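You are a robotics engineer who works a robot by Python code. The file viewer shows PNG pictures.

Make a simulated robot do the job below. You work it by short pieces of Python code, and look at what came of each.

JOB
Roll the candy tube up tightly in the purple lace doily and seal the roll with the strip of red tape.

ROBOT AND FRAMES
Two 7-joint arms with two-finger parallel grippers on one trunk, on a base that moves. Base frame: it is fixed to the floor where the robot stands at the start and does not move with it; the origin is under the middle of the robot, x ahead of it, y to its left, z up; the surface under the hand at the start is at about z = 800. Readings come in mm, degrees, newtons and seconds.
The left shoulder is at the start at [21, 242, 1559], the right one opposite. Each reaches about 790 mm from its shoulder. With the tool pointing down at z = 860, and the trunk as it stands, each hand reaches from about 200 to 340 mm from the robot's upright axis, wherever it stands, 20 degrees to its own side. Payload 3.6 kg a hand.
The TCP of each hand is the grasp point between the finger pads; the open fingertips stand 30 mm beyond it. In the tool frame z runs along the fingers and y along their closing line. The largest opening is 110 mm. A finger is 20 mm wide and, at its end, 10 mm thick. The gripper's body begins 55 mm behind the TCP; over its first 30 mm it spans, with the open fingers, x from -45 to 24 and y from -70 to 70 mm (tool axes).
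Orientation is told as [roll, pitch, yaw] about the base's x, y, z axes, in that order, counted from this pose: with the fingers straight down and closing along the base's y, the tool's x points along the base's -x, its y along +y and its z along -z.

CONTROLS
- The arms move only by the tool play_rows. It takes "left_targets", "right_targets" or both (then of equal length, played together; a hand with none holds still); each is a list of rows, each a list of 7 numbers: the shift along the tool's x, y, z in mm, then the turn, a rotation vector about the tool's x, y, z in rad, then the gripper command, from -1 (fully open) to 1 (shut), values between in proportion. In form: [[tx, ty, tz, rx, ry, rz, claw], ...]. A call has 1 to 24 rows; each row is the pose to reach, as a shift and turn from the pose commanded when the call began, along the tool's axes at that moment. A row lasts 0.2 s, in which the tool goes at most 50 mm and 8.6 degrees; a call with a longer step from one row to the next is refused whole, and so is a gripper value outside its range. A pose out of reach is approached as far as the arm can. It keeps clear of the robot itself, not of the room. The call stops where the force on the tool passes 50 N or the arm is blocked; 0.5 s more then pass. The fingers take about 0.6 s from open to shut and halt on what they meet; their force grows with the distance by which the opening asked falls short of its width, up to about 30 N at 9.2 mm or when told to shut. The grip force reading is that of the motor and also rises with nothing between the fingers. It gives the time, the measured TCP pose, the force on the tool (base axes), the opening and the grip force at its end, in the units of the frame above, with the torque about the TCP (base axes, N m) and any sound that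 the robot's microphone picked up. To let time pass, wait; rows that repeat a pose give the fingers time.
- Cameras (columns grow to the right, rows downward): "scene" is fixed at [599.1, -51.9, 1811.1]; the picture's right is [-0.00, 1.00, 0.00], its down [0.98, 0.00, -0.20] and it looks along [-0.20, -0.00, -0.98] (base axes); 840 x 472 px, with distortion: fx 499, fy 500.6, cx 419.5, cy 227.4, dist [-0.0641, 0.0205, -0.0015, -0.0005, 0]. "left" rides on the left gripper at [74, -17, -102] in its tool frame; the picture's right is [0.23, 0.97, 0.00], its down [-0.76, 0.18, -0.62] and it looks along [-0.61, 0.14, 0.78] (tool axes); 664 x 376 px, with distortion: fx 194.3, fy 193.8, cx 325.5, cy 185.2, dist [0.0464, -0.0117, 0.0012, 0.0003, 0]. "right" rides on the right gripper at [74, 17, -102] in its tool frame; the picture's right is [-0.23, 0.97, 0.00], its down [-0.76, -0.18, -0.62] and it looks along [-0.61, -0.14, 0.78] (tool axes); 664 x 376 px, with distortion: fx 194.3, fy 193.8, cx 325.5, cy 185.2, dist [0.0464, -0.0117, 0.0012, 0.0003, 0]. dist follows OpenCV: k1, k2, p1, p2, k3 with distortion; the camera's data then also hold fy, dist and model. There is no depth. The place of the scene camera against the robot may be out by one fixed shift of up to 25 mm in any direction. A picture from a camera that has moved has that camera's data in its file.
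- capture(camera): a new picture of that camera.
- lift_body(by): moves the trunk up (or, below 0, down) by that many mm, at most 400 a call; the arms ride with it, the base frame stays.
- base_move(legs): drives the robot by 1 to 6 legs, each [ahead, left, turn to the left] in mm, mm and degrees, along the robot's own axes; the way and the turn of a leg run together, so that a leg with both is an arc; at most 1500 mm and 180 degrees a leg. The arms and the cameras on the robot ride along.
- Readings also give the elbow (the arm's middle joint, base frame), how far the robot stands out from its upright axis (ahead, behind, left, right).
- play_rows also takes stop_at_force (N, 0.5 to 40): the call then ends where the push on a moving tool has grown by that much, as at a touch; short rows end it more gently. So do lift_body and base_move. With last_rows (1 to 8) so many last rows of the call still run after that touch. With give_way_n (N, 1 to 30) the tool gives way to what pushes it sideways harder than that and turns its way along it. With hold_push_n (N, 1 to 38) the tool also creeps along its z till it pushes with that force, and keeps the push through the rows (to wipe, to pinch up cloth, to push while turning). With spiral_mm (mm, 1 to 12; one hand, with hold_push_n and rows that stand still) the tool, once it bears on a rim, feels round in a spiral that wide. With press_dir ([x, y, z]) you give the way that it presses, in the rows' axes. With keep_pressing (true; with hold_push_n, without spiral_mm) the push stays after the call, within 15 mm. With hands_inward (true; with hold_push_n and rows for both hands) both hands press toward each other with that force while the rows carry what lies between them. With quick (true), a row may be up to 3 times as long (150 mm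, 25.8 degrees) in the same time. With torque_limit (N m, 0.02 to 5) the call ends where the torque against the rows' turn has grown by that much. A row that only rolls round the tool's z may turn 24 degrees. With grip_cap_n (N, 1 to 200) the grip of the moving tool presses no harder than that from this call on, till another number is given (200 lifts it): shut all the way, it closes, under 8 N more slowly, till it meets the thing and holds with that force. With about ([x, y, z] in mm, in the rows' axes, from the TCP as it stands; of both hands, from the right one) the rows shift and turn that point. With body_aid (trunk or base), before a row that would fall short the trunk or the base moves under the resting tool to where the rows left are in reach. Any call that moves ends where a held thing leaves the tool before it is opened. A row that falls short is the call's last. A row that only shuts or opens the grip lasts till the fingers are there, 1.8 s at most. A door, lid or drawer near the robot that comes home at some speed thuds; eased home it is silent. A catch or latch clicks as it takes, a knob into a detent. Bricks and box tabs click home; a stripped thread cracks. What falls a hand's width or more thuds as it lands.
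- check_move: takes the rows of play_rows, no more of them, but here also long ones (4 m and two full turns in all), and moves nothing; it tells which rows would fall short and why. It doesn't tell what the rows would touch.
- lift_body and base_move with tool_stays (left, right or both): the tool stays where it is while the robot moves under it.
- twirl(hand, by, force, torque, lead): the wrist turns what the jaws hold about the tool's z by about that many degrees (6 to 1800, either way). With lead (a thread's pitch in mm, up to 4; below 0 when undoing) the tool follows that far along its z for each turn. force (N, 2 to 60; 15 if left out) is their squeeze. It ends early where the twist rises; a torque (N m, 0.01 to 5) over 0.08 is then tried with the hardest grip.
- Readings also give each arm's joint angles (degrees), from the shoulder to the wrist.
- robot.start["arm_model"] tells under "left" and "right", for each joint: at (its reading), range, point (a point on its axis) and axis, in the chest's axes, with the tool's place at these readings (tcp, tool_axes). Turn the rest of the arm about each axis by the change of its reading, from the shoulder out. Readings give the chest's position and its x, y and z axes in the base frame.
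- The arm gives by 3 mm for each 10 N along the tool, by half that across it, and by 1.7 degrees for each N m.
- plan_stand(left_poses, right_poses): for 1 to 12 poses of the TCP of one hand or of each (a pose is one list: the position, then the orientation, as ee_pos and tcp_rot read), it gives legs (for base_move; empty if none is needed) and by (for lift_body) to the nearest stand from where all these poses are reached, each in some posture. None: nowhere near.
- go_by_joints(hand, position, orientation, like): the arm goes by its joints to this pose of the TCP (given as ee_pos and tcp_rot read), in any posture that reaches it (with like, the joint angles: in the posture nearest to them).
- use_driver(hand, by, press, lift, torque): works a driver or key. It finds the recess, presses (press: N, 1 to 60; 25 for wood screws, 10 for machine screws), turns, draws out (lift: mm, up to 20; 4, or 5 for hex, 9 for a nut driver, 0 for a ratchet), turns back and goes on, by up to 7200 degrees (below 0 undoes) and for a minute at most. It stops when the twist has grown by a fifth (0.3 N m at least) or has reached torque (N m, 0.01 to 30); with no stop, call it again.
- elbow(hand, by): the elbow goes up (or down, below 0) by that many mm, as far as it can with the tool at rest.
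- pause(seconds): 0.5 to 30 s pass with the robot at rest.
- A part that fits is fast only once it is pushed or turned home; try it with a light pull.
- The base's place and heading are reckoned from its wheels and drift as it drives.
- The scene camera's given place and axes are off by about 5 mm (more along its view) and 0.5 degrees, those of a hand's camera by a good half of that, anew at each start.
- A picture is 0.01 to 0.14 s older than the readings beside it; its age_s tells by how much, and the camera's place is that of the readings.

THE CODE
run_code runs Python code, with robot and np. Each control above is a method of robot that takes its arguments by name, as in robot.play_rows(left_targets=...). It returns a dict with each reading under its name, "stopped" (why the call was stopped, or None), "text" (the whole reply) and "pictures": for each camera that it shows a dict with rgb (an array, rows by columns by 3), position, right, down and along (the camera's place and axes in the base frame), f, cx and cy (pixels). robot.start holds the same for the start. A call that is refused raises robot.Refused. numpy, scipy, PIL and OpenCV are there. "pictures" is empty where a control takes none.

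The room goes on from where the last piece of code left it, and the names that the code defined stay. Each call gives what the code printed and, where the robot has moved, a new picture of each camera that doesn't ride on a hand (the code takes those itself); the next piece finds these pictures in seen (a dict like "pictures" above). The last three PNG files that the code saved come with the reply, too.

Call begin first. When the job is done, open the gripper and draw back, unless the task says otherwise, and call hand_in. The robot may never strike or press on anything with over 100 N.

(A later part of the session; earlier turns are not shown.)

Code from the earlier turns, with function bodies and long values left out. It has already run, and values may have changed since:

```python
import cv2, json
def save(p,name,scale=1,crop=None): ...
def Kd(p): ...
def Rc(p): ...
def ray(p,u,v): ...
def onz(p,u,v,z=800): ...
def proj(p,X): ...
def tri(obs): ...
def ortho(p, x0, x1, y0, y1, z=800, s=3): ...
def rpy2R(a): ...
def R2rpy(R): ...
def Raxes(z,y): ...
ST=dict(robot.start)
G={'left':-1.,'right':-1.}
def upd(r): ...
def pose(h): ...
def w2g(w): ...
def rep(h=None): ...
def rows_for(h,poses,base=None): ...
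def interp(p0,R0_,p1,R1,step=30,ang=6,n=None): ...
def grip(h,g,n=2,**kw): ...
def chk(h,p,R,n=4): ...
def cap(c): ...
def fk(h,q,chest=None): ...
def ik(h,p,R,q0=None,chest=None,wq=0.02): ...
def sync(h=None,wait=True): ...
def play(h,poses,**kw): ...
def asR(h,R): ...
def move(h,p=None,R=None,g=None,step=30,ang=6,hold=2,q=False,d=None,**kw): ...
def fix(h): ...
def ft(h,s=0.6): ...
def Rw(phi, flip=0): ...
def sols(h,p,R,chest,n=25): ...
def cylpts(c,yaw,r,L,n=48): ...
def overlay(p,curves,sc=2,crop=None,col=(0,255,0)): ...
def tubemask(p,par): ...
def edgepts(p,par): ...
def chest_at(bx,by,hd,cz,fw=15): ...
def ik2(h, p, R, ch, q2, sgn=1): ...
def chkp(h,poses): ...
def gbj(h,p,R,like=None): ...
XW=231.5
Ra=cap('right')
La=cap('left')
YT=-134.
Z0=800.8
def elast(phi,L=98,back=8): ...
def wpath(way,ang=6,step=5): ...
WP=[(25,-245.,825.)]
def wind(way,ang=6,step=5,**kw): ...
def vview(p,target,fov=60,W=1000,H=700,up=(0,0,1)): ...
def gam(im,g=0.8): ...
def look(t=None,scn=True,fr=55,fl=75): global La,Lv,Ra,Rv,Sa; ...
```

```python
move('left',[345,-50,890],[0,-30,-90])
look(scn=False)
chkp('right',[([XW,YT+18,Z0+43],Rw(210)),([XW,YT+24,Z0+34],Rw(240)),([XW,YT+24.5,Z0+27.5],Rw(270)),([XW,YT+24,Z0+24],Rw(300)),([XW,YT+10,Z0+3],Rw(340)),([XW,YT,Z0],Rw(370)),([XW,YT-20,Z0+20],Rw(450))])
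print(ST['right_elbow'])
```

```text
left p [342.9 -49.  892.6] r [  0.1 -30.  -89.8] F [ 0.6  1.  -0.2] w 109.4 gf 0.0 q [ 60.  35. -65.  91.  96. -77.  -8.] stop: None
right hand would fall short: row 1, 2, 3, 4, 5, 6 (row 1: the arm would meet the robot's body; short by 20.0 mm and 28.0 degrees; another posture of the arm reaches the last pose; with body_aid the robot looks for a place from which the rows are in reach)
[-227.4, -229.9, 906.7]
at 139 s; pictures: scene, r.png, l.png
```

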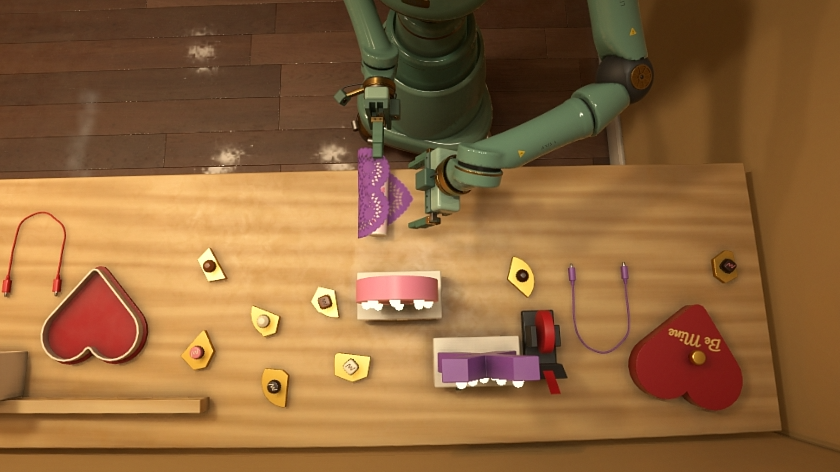

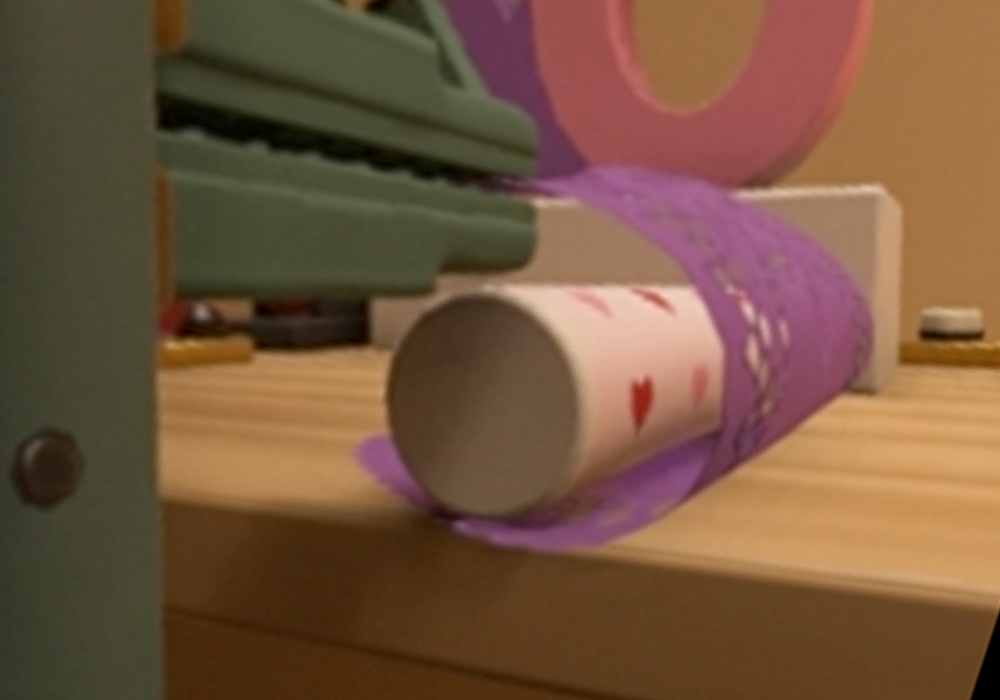

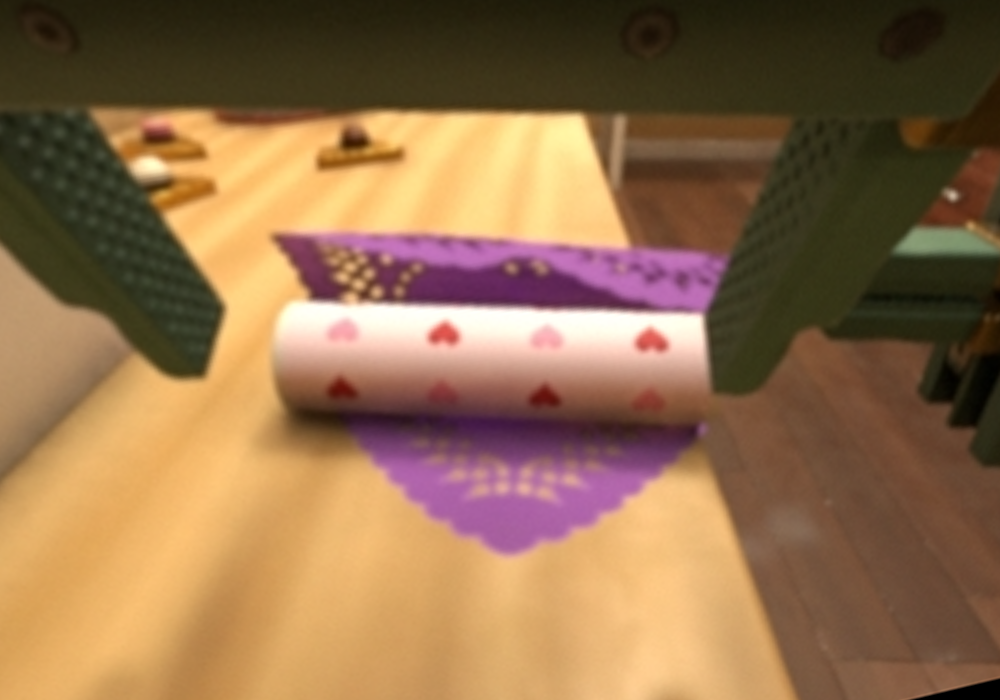

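```python
move('left',[285,-65,885],[0,-22,-90])
wind([(174,YT+7,Z0+52)])
La=cap('left');Lv=vview(La,[265,YT,835],40);save(Lv,'l.png')
print(La['position'])
```

```text
left p [282.8 -63.1 887.2] r [  0.3 -22.5 -89.7] F [-0.2  0.4  0.4] w 109.4 gf 0.0 q [ 61.  34. -72. 102.  90. -84.  11.] stop: None
right p [ 231.4 -125.1  855.4] r [-89.9  -5.9  89.9] F [-0.3  0.6  0.2] w 1.4 gf 29.6 q [  -5.   -3.  -35.   94.   63.   24. -168.] stop: None
[264.   44.6 954.5]
at 141 s; pictures: scene, l.png
```

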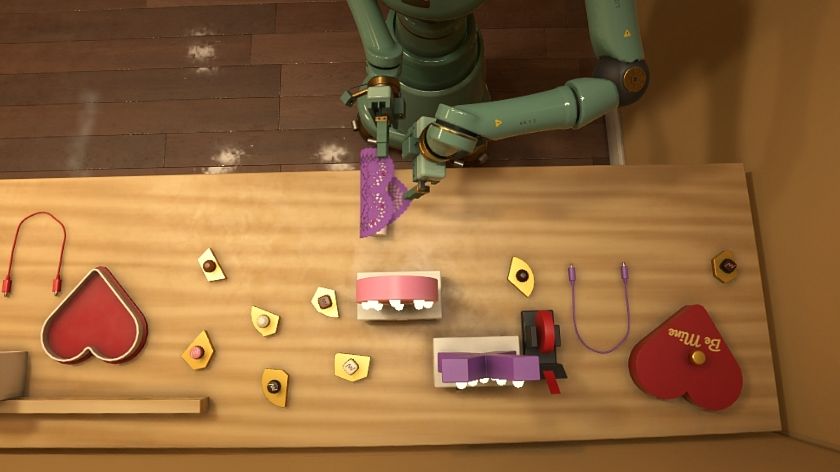

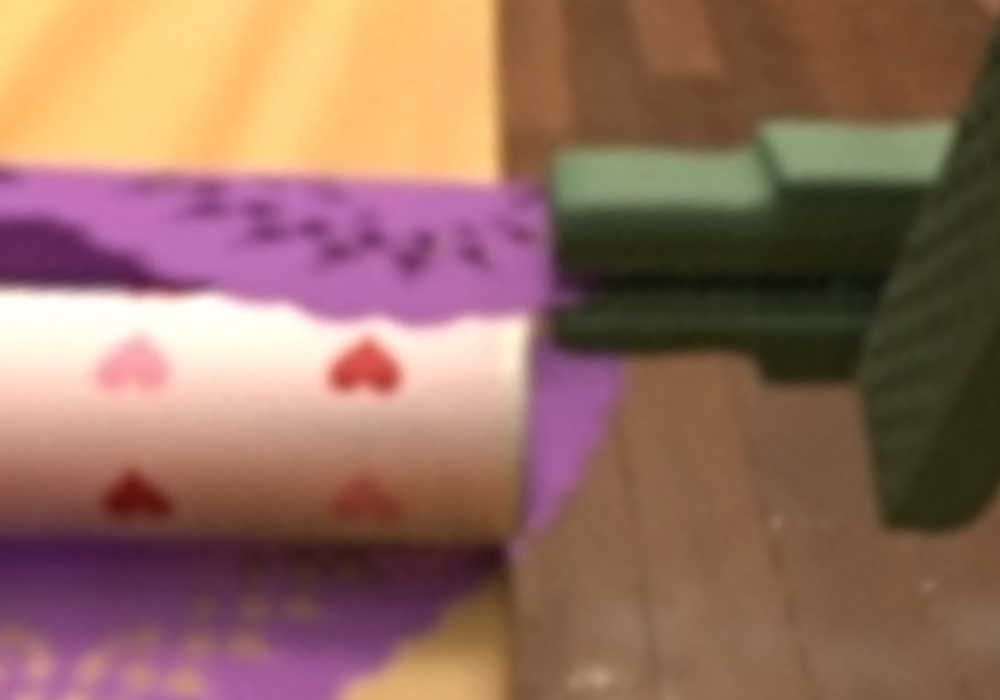

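```python
def tubey(p,u,v,side,r=19.7,zc=820.5):
    o,w=ray(p,u,v);d=w[1:]/np.linalg.norm(w[1:]);n=np.array([-d[1],d[0]]);n*=np.sign(n[1])*side  # side=+1: upper silhouette
    return (n@o[1:]-r-n[1]*zc)/n[0]
print(tubey(Lv,300,541,-1),tubey(Lv,150,291,1))
wind([(176,YT+8,Z0+40)])
move('left',[335,-110,905],[0,0,-90],g=1,hold=3)
move('left',[335,-135,892],hold=3)
fix('left')
look()
```

```text
-135.22166026546464 -137.34651292737357
right p [ 232.2 -124.8  843.7] r [-90.   -3.9  89.9] F [ 0.   0.6 -0.5] w 1.4 gf 30.0 q [  -4.   -2.  -36.   91.   57.   26. -164.] stop: None
left p [ 334.9 -109.   907.2] r [ -0.3  -0.3 -89.6] F [ 0.2 -0.4 -0.4] w 0.1 gf 22.7 q [  77.   13.  -81.   73.  105. -107.   18.] stop: None
left p [ 333.4 -134.9  893.8] r [ -0.1  -0.2 -89.5] F [-0.1 -0.3 -0.5] w 0.1 gf 23.3 q [  76.    8.  -81.   66.  102. -106.   16.] stop: None
left p [ 335.4 -132.8  893.1] r [  0.   -0.2 -90. ] F [ 0.1  0.4 -0.1] w 0.1 gf 23.5 q [  76.    7.  -81.   66.  102. -105.   15.] stop: None
at 146 s; pictures: scene, r.png, l.png, a.png
```

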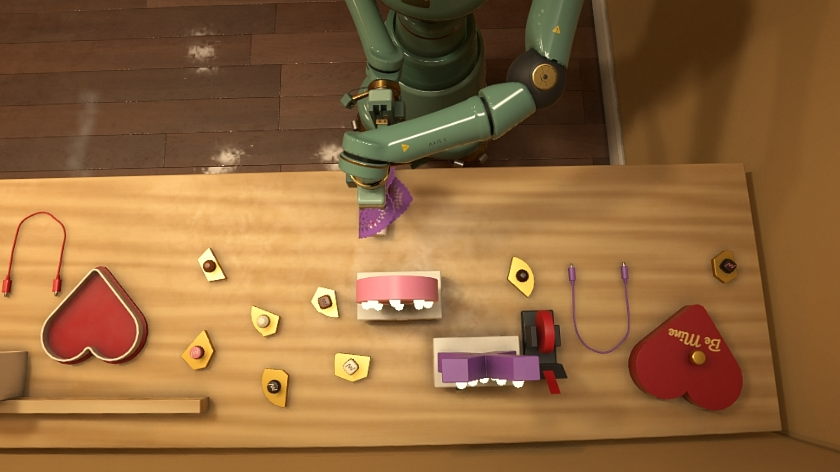

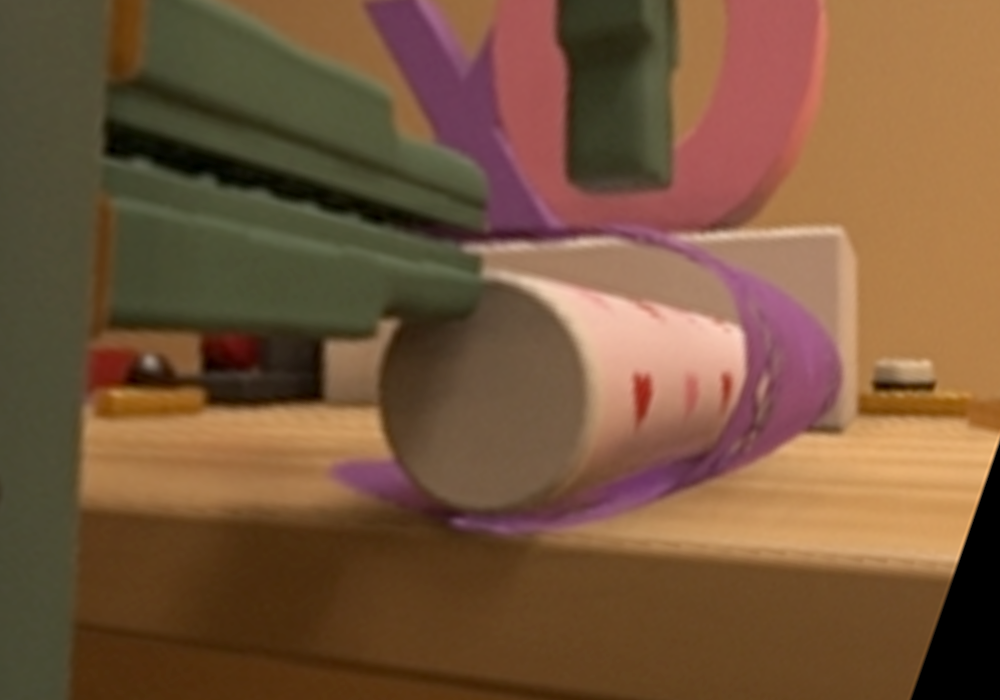

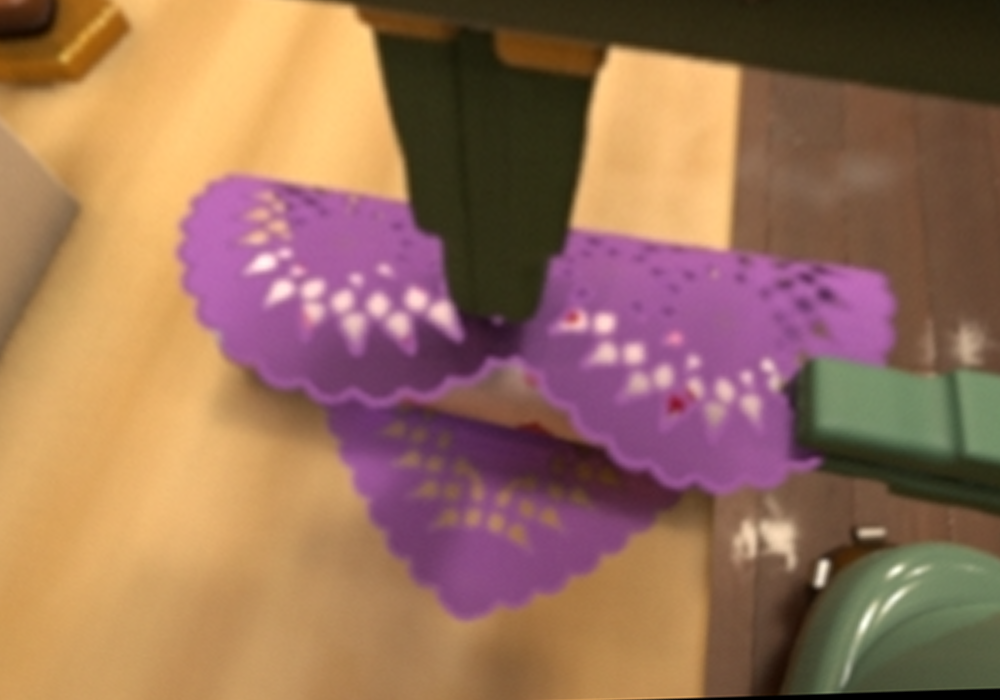

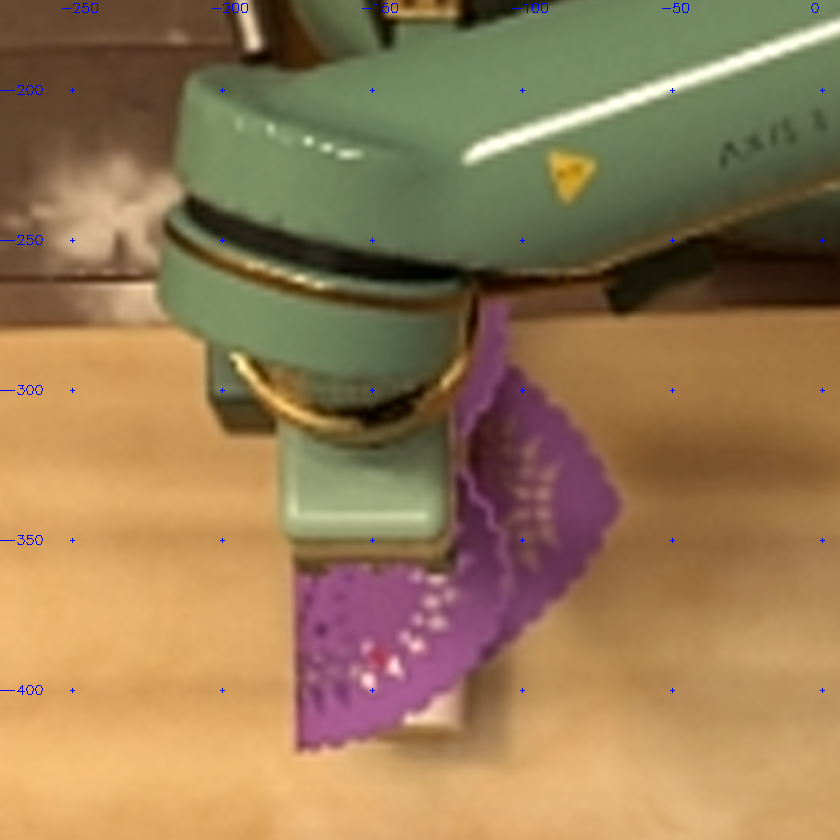

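```python
move('left',[335,-136,878],step=4,hold=2)
move('left',[335,-136,864],step=1,stop_at_force=3,hold=0)
ft('left')
move('left',d=[0,0,-1.2],hold=2)
ft('left');ft('right')
look()
```

```text
left p [ 335.8 -134.2  878.4] r [  0.   -0.2 -90. ] F [0.1 0.5 0.1] w 0.1 gf 23.1 q [  75.    7.  -81.   64.  100. -103.   13.] stop: None
left p [ 334.8 -136.1  869.5] r [  0.   -0.2 -90. ] F [-1.   1.2  1.8] w 0.1 gf 22.8 q [  74.    6.  -81.   62.   99. -102.   12.] stop: stopped in row 11 (left hand): the force on the tool changed by as much as was asked; the commanded pose now lies on the row's line, as far along as the tool got
left p [ 335.7 -135.7  870.2] r [  0.   -0.3 -90.2] F [-0.6 -0.3  0.4] T [-0.01, 0.02, -0.02] w 0.1
left p [ 335.8 -135.6  870.2] r [ -0.1  -0.3 -90.1] F [-1.2 -0.2  1.2] w 0.1 gf 23.5 q [  74.    6.  -81.   63.   99. -102.   12.] stop: None
left p [ 335.8 -135.5  870.2] r [ -0.1  -0.3 -90.1] F [-0.8 -1.3  0.9] T [0.0, 0.01, 0.0] w 0.1
right p [ 232.4 -125.   843.8] r [-90.   -3.9  90. ] F [1.  0.3 0. ] T [0.05, 0.01, 0.03] w 1.4
at 153 s; pictures: scene, r.png, l.png, a.png
```

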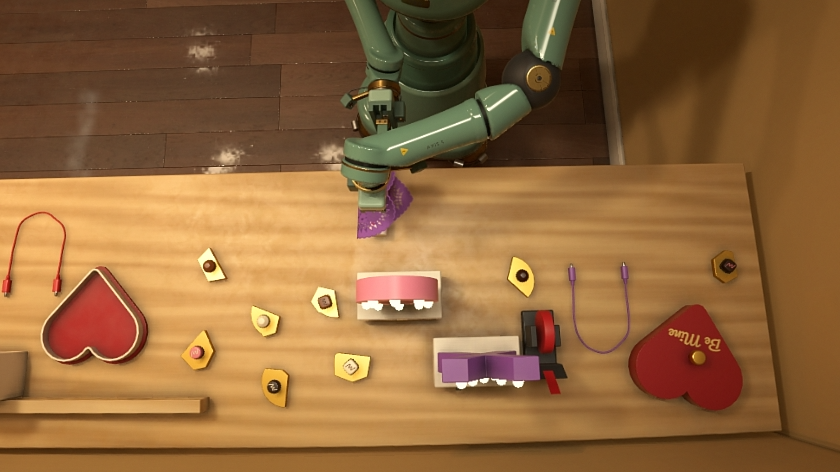

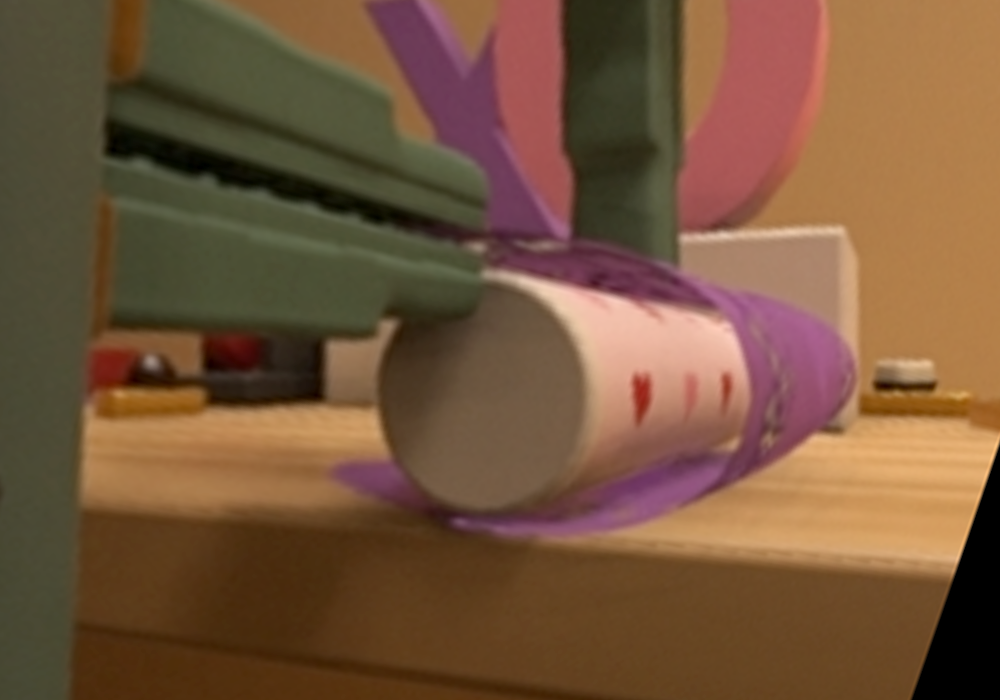

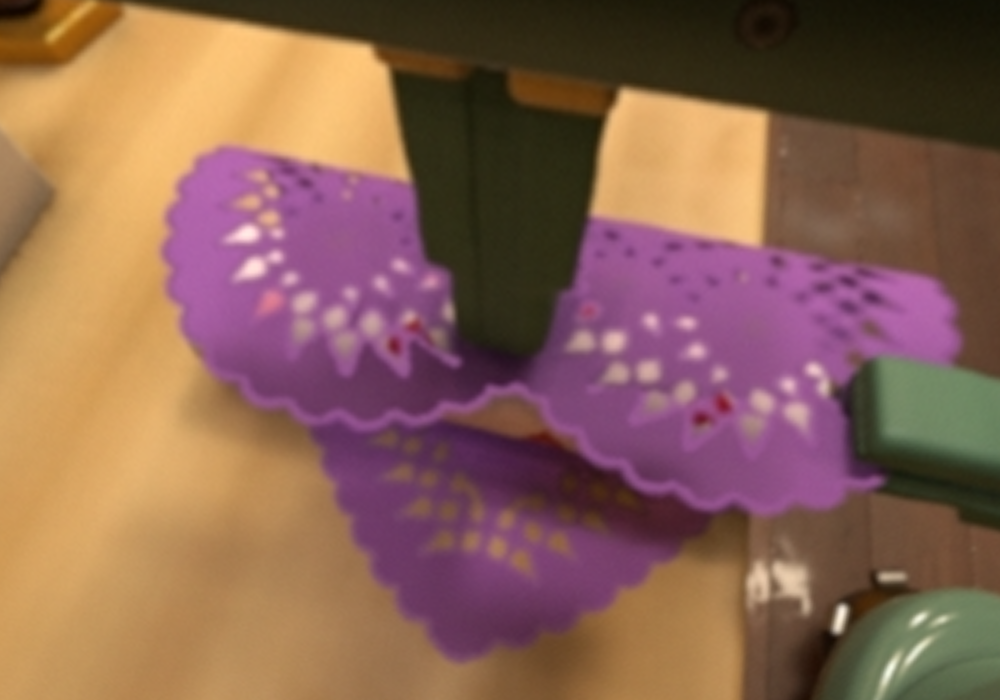

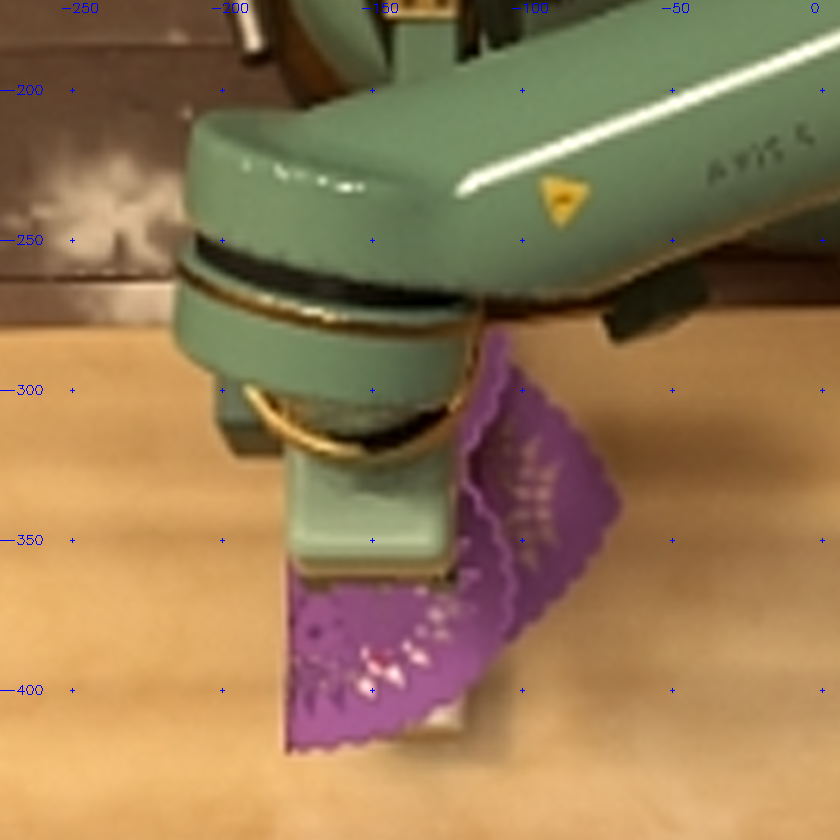

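```python
move('left',d=[0,0,-1.6],hold=3);ft('left')
move('right',g=w2g(16),hold=4)
move('right',d=[-40,0,0],step=8)
PH=176
ps=[(np.array([XW-40,YT+8,Z0+40]),Rw(f),w2g(24)) for f in np.linspace(176,-4,13)[1:]]
r=play('right',ps+[ps[-1]]*3);rep('right')
look()
```

```text
left p [ 335.7 -136.   870.1] r [ -0.1  -0.3 -90.1] F [-1.6 -0.6  5.9] w 0.1 gf 23.0 q [  74.    6.  -81.   62.   98. -102.   12.] stop: None
left p [ 335.7 -136.   870.1] r [  0.   -0.3 -90.2] F [-1.6 -0.6  5.4] T [-0.01, 0.09, 0.01] w 0.1
right p [ 232.3 -125.   843.6] r [-90.2  -3.9  89.9] F [-0.5  0.5 -0.1] w 15.5 gf 0.1 q [  -4.   -2.  -36.   91.   57.   26. -164.] stop: None
right p [ 190.8 -125.3  842. ] r [-90.1  -3.9  89.9] F [-0.1  0.2 -0.9] w 15.5 gf 0.0 q [ -12.   -2.  -34.   96.   48.   24. -157.] stop: None
right p [ 191.  -125.1  841.5] r [ 90.3   4.  -89.9] F [-0.1  0.2  0.6] w 23.5 gf 0.2 q [  5.  14. -59.  96.  74.  52.   0.] stop: None
at 160 s; pictures: scene, r.png, l.png, a.png
```

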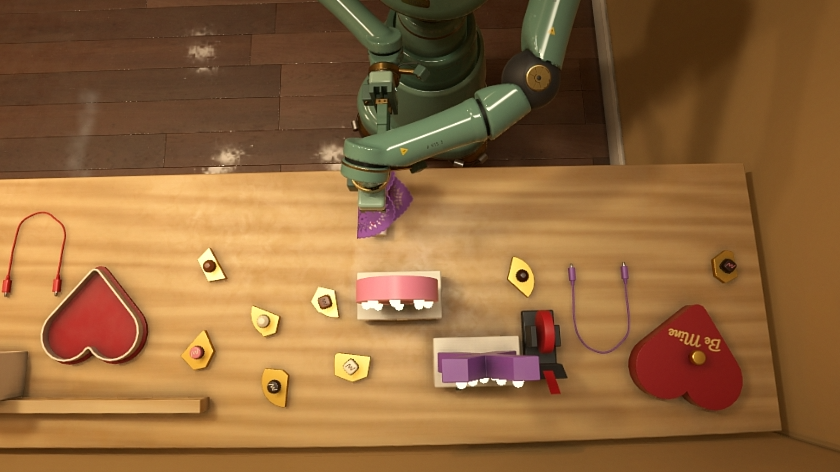

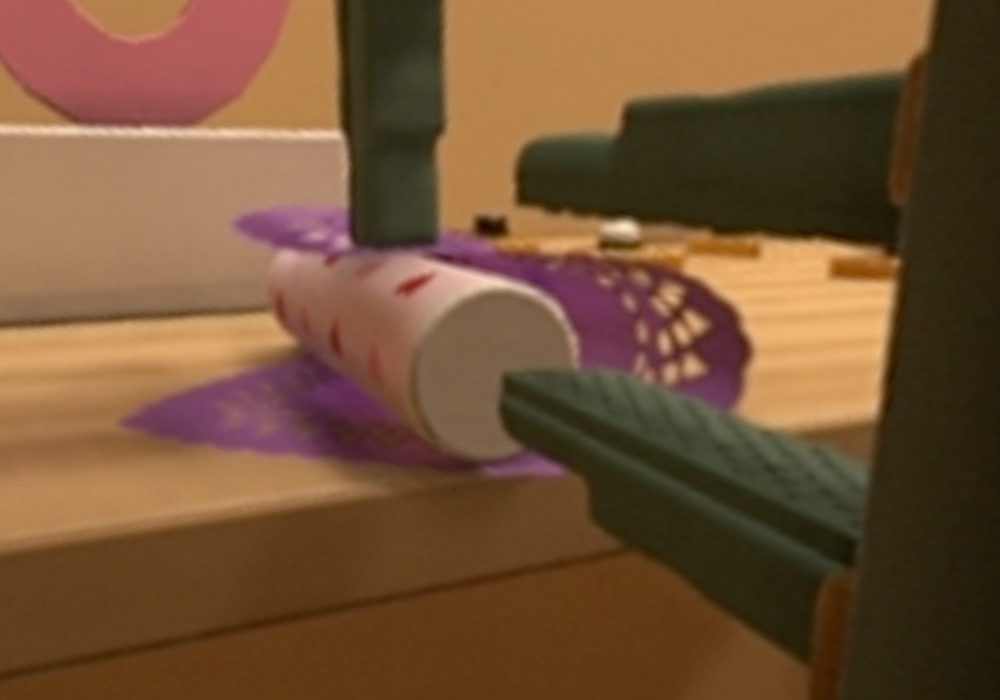

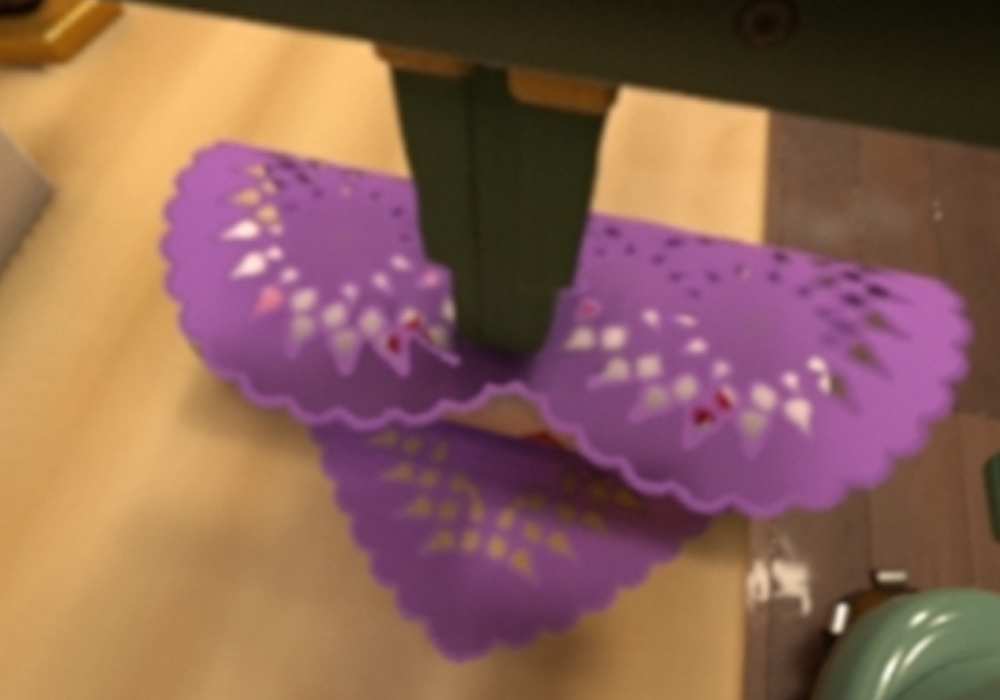

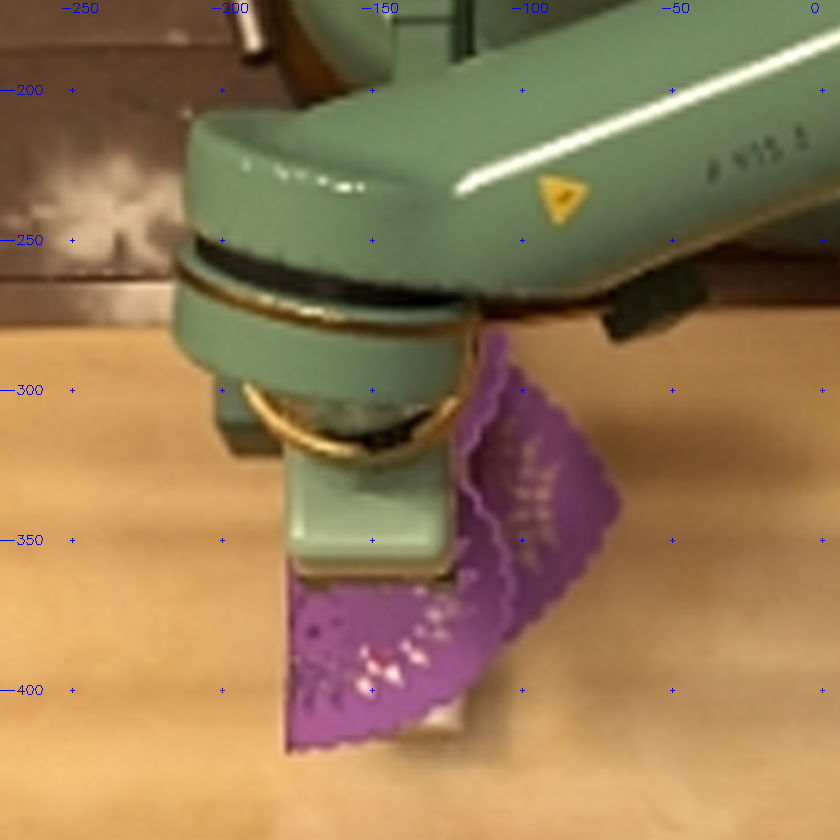

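```python
OFF=180
def wpath(way,ang=6,step=5):
    out=[]
    for (f0,y0,z0),(f1,y1,z1) in zip(way[:-1],way[1:]):
        n=max(1,int(np.ceil(max(abs(f1-f0)/ang,np.hypot(y1-y0,z1-z0)/step))))
        for i in range(1,n+1):
            t=i/n;out.append((np.array([XW,y0+(y1-y0)*t,z0+(z1-z0)*t]),Rw(f0+(f1-f0)*t-OFF),G['right']))
    return out
move('right',[XW-10,YT+9,Z0+43],Rw(-4),step=8,hold=2)
move('right',[XW,YT+9,Z0+43],Rw(-4),step=4,hold=3)
grip('right',1,n=5)
WP=[(176,YT+9,Z0+43)]
move('left',d=[0,0,14],step=3,hold=2)
move('left',[385,-136,886],step=10,hold=2)
wind([(210,YT+19,Z0+43),(240,YT+24,Z0+35)])
look()
```

```text
right p [ 221.9 -124.5  845.3] r [ 90.2   3.9 -89.9] F [ 0.8 -0.2 -0.4] w 23.5 gf 0.1 q [  9.  12. -58.  93.  77.  50.   0.] stop: None
right p [ 231.5 -124.8  845.2] r [ 90.2   3.9 -89.9] F [ 0.9 -0.1  0.3] w 23.5 gf 0.1 q [ 11.  12. -59.  91.  78.  51.   0.] stop: None
right p [ 231.5 -124.9  845. ] r [ 90.2   3.9 -89.9] F [0.5 1.  0.6] w 1.4 gf 29.8 q [ 11.  12. -59.  91.  78.  51.   0.] stop: None
left p [ 336.1 -134.7  880.5] r [  0.1  -0.2 -90.1] F [-0.1 -0.4 -0.2] w 0.1 gf 23.3 q [  75.    7.  -81.   64.  100. -104.   13.] stop: None
left p [ 386.  -135.6  885.4] r [  0.   -0.4 -90.2] F [-0.2 -0.8 -0.2] w 0.1 gf 22.8 q [  77.    0.  -77.   45.   99. -101.   -0.] stop: None
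right p [ 232.4 -108.8  837.1] r [ 89.8 -60.  -89.8] F [ 0.1 -0.2  1. ] w 1.4 gf 29.2 q [  6.   6. -52.  88.  72.  44. -60.] stop: None
at 170 s; pictures: scene, r.png, l.png, a.png
```

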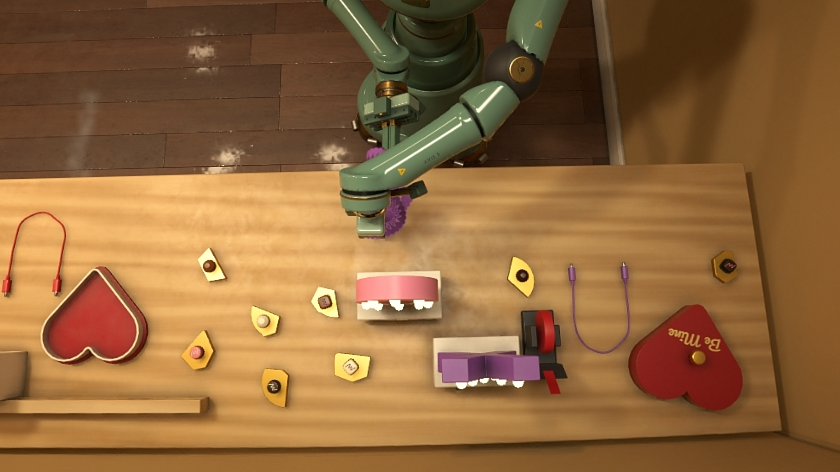

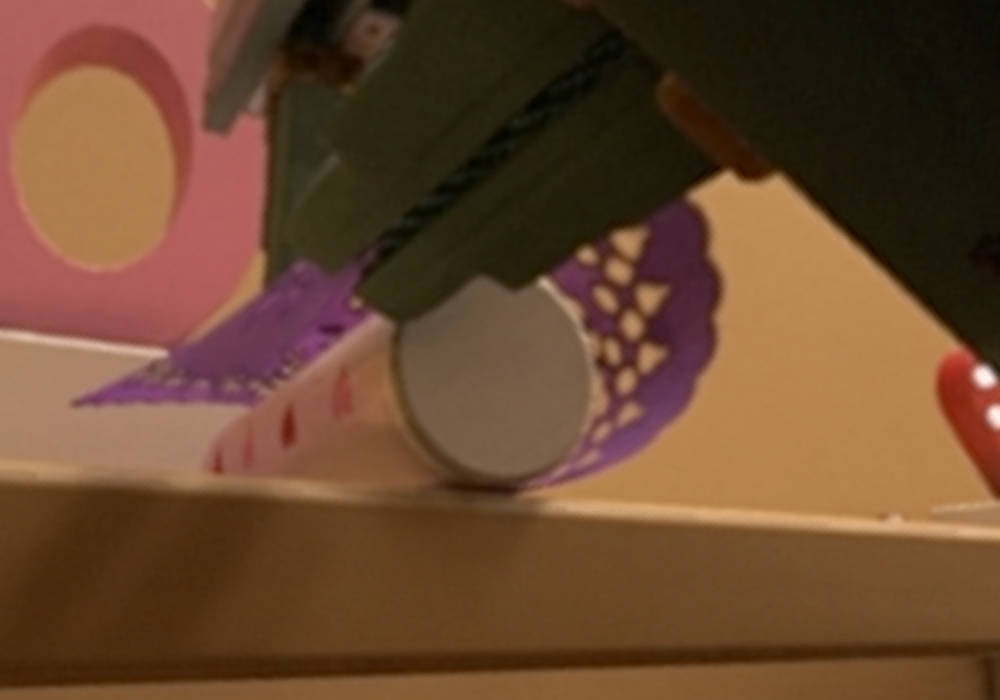

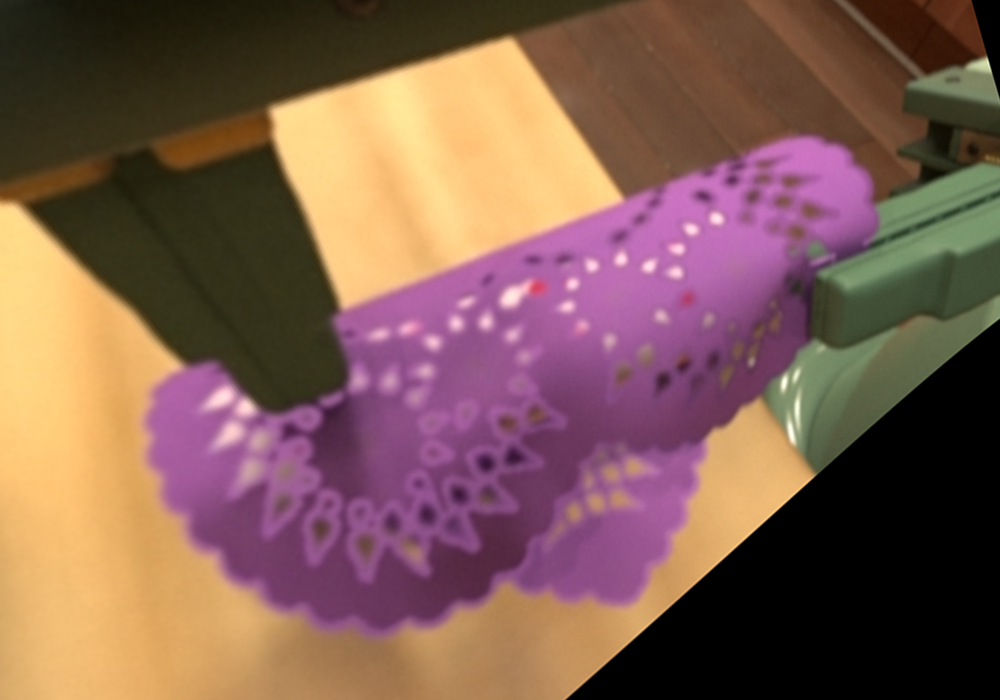

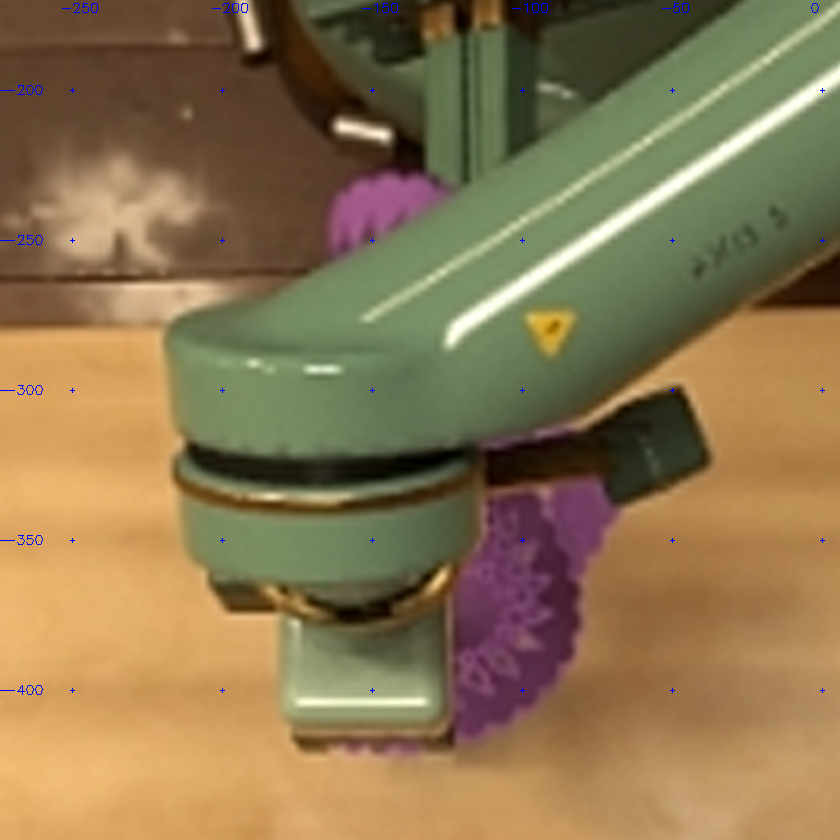

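```python
def Lpose(x,ey,ez,tilt,w):
    R=rpy2R([-tilt,0,0]);return np.array([x,ey,ez])-30*R[:,2]-w/2*R[:,1],R
move('left',[375,-110,930],[0,0,-80],step=10,hold=0)
p,R=Lpose(372,-70,885,25,100)
move('left',p,R,g=w2g(100),hold=3)
wind([(270,YT+25,Z0+30)])
look()
```

```text
left p [ 377.4 -109.2  929.1] r [  0.3  -0.1 -80.1] F [ 0.3 -0.3  0.9] w 0.1 gf 22.5 q [  80.   10.  -78.   62.  106. -109.   20.] stop: None
left p [ 372.6 -102.8  931.6] r [-24.9   0.1  -0.3] F [0.2 0.6 0.7] w 100.0 gf 0.0 q [ 73.  25. -72.  78. 103. -83.  86.] stop: None
right p [ 230.9 -109.3  831.9] r [-44.4 -89.9  44.4] F [ 0.  -0.4  0. ] w 1.4 gf 30.5 q [  3.   4. -49.  87.  68.  41. -86.] stop: None
at 177 s; pictures: scene, r.png, l.png, a.png
```

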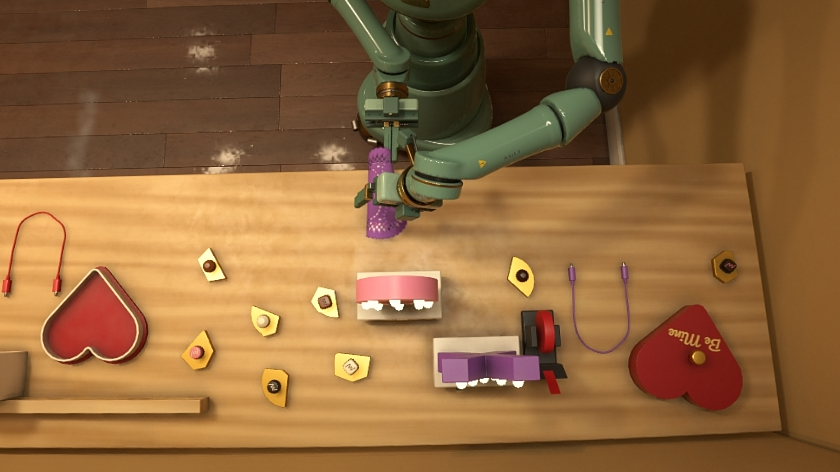

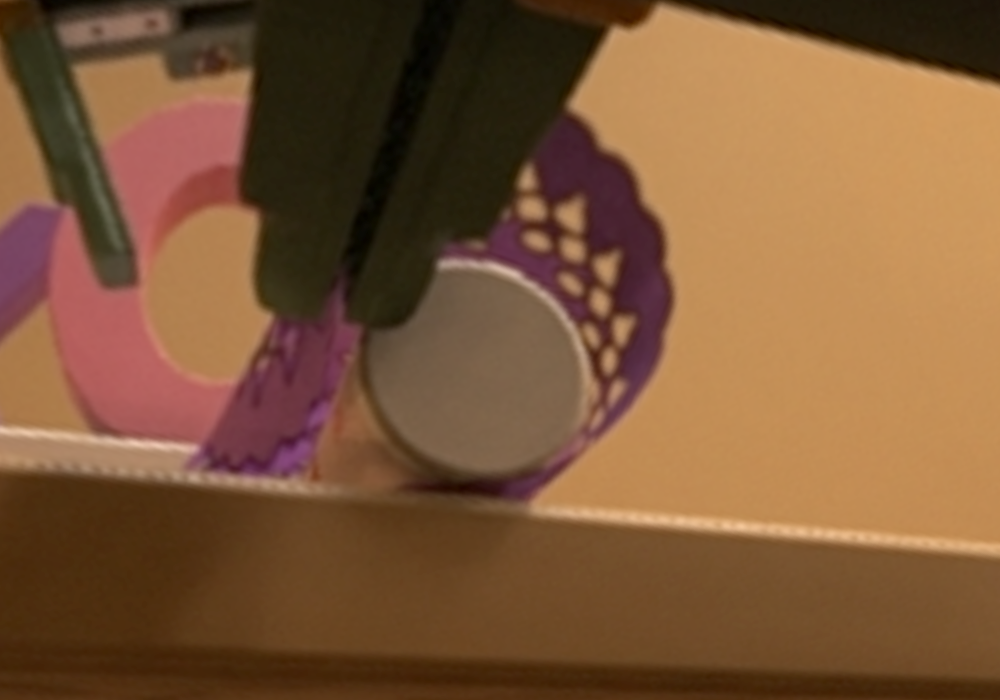

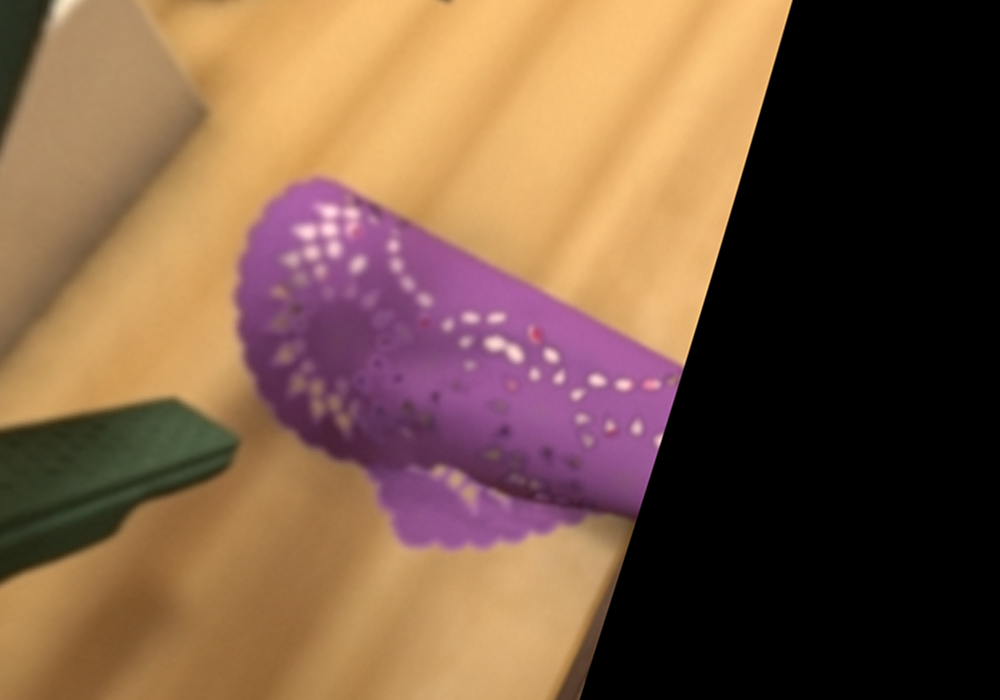

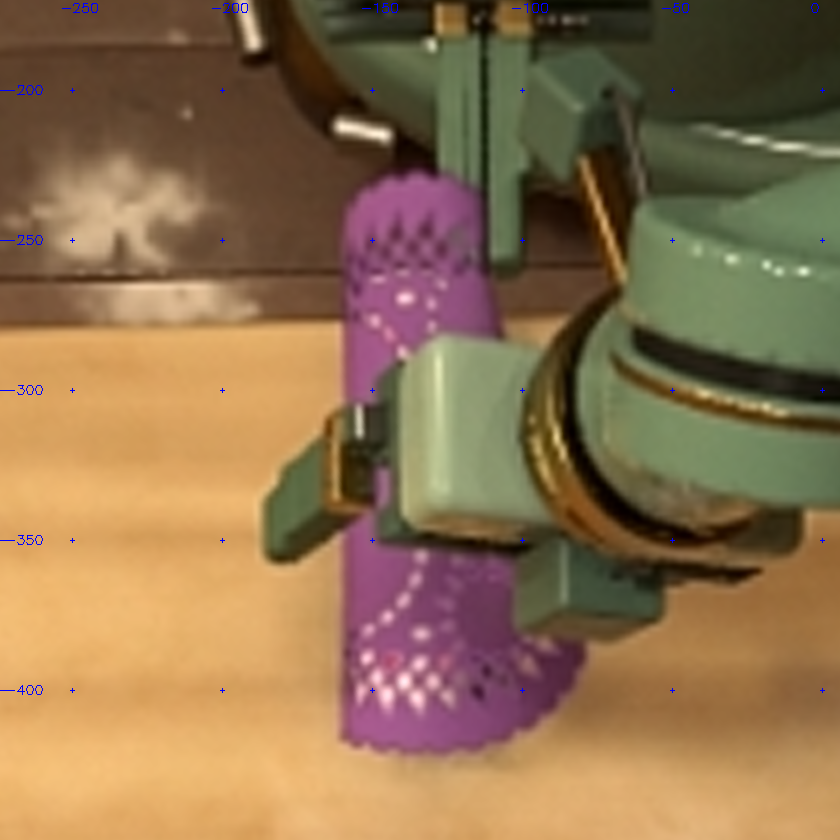

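```python
def onx(p,u,v,x):
    o,w=ray(p,u,v);return o+w*(x-o[0])/w[0]
print('far tip L',onx(Lv,325,450,372),'R',onx(Rv,190,470,372),tri([(Lv,325,450),(Rv,190,470)]))
print('notch',onx(Lv,440,466,331))
print('disc',onx(Lv,338,335,381))
print('tube end centre',onx(Rv,475,368,264.5))
print(La['position'],Ra['position'])
```

```text
far tip L [372.  -77.1 806.4] R [372.  -85.3 829. ] (array([365.5, -81.1, 827.2]), [4.3, 4.3])
notch [331.  -90.7 830.4]
disc [ 381.  -109.3  834.3]
tube end centre [ 264.5 -128.1  818.8]
[ 300.4  -75.  1032. ] [129.6 -90.2 760.1]
at 177 s; pictures: none, as the robot has not moved
```

```python
def Lmove(ey,ez,tilt,x=372,w=100,**kw):
    p,R=Lpose(x,ey,ez,tilt,w);kw.setdefault('step',4);kw.setdefault('ang',4)
    r=move('left',p,R,g=w2g(w),q=True,**kw)
    P,T=pose('left');E=P+30*T[:,2]+ST['left_grip_width']/2*T[:,1]
    print('E',E,'F',np.array(ST['left_force']),'w',ST['left_grip_width'],r['stopped']);return r
def look2(t=(365,-110,822),fl=65,fr=55):
    global Ra,La,Sa,Rv,Lv
    Ra=cap('right');La=cap('left');Sa=cap('scene')
    Rv=vview(Ra,[270,t[1]-15,t[2]],fr);Lv=vview(La,t,fl)
    save(gam(Rv['rgb']),'r.png');save(gam(Lv['rgb']),'l.png')
    save(ortho(Sa,200,450,t[1]-140,t[1]+110,z=t[2],s=3),'a.png')
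Lmove(-82,840,25,step=10)
look2()
```

```text
E [373.9 -81.2 839.1] F [ 0.1 -0.4  0. ] w 100.0 None
at 178 s; pictures: scene, r.png, l.png, a.png
```

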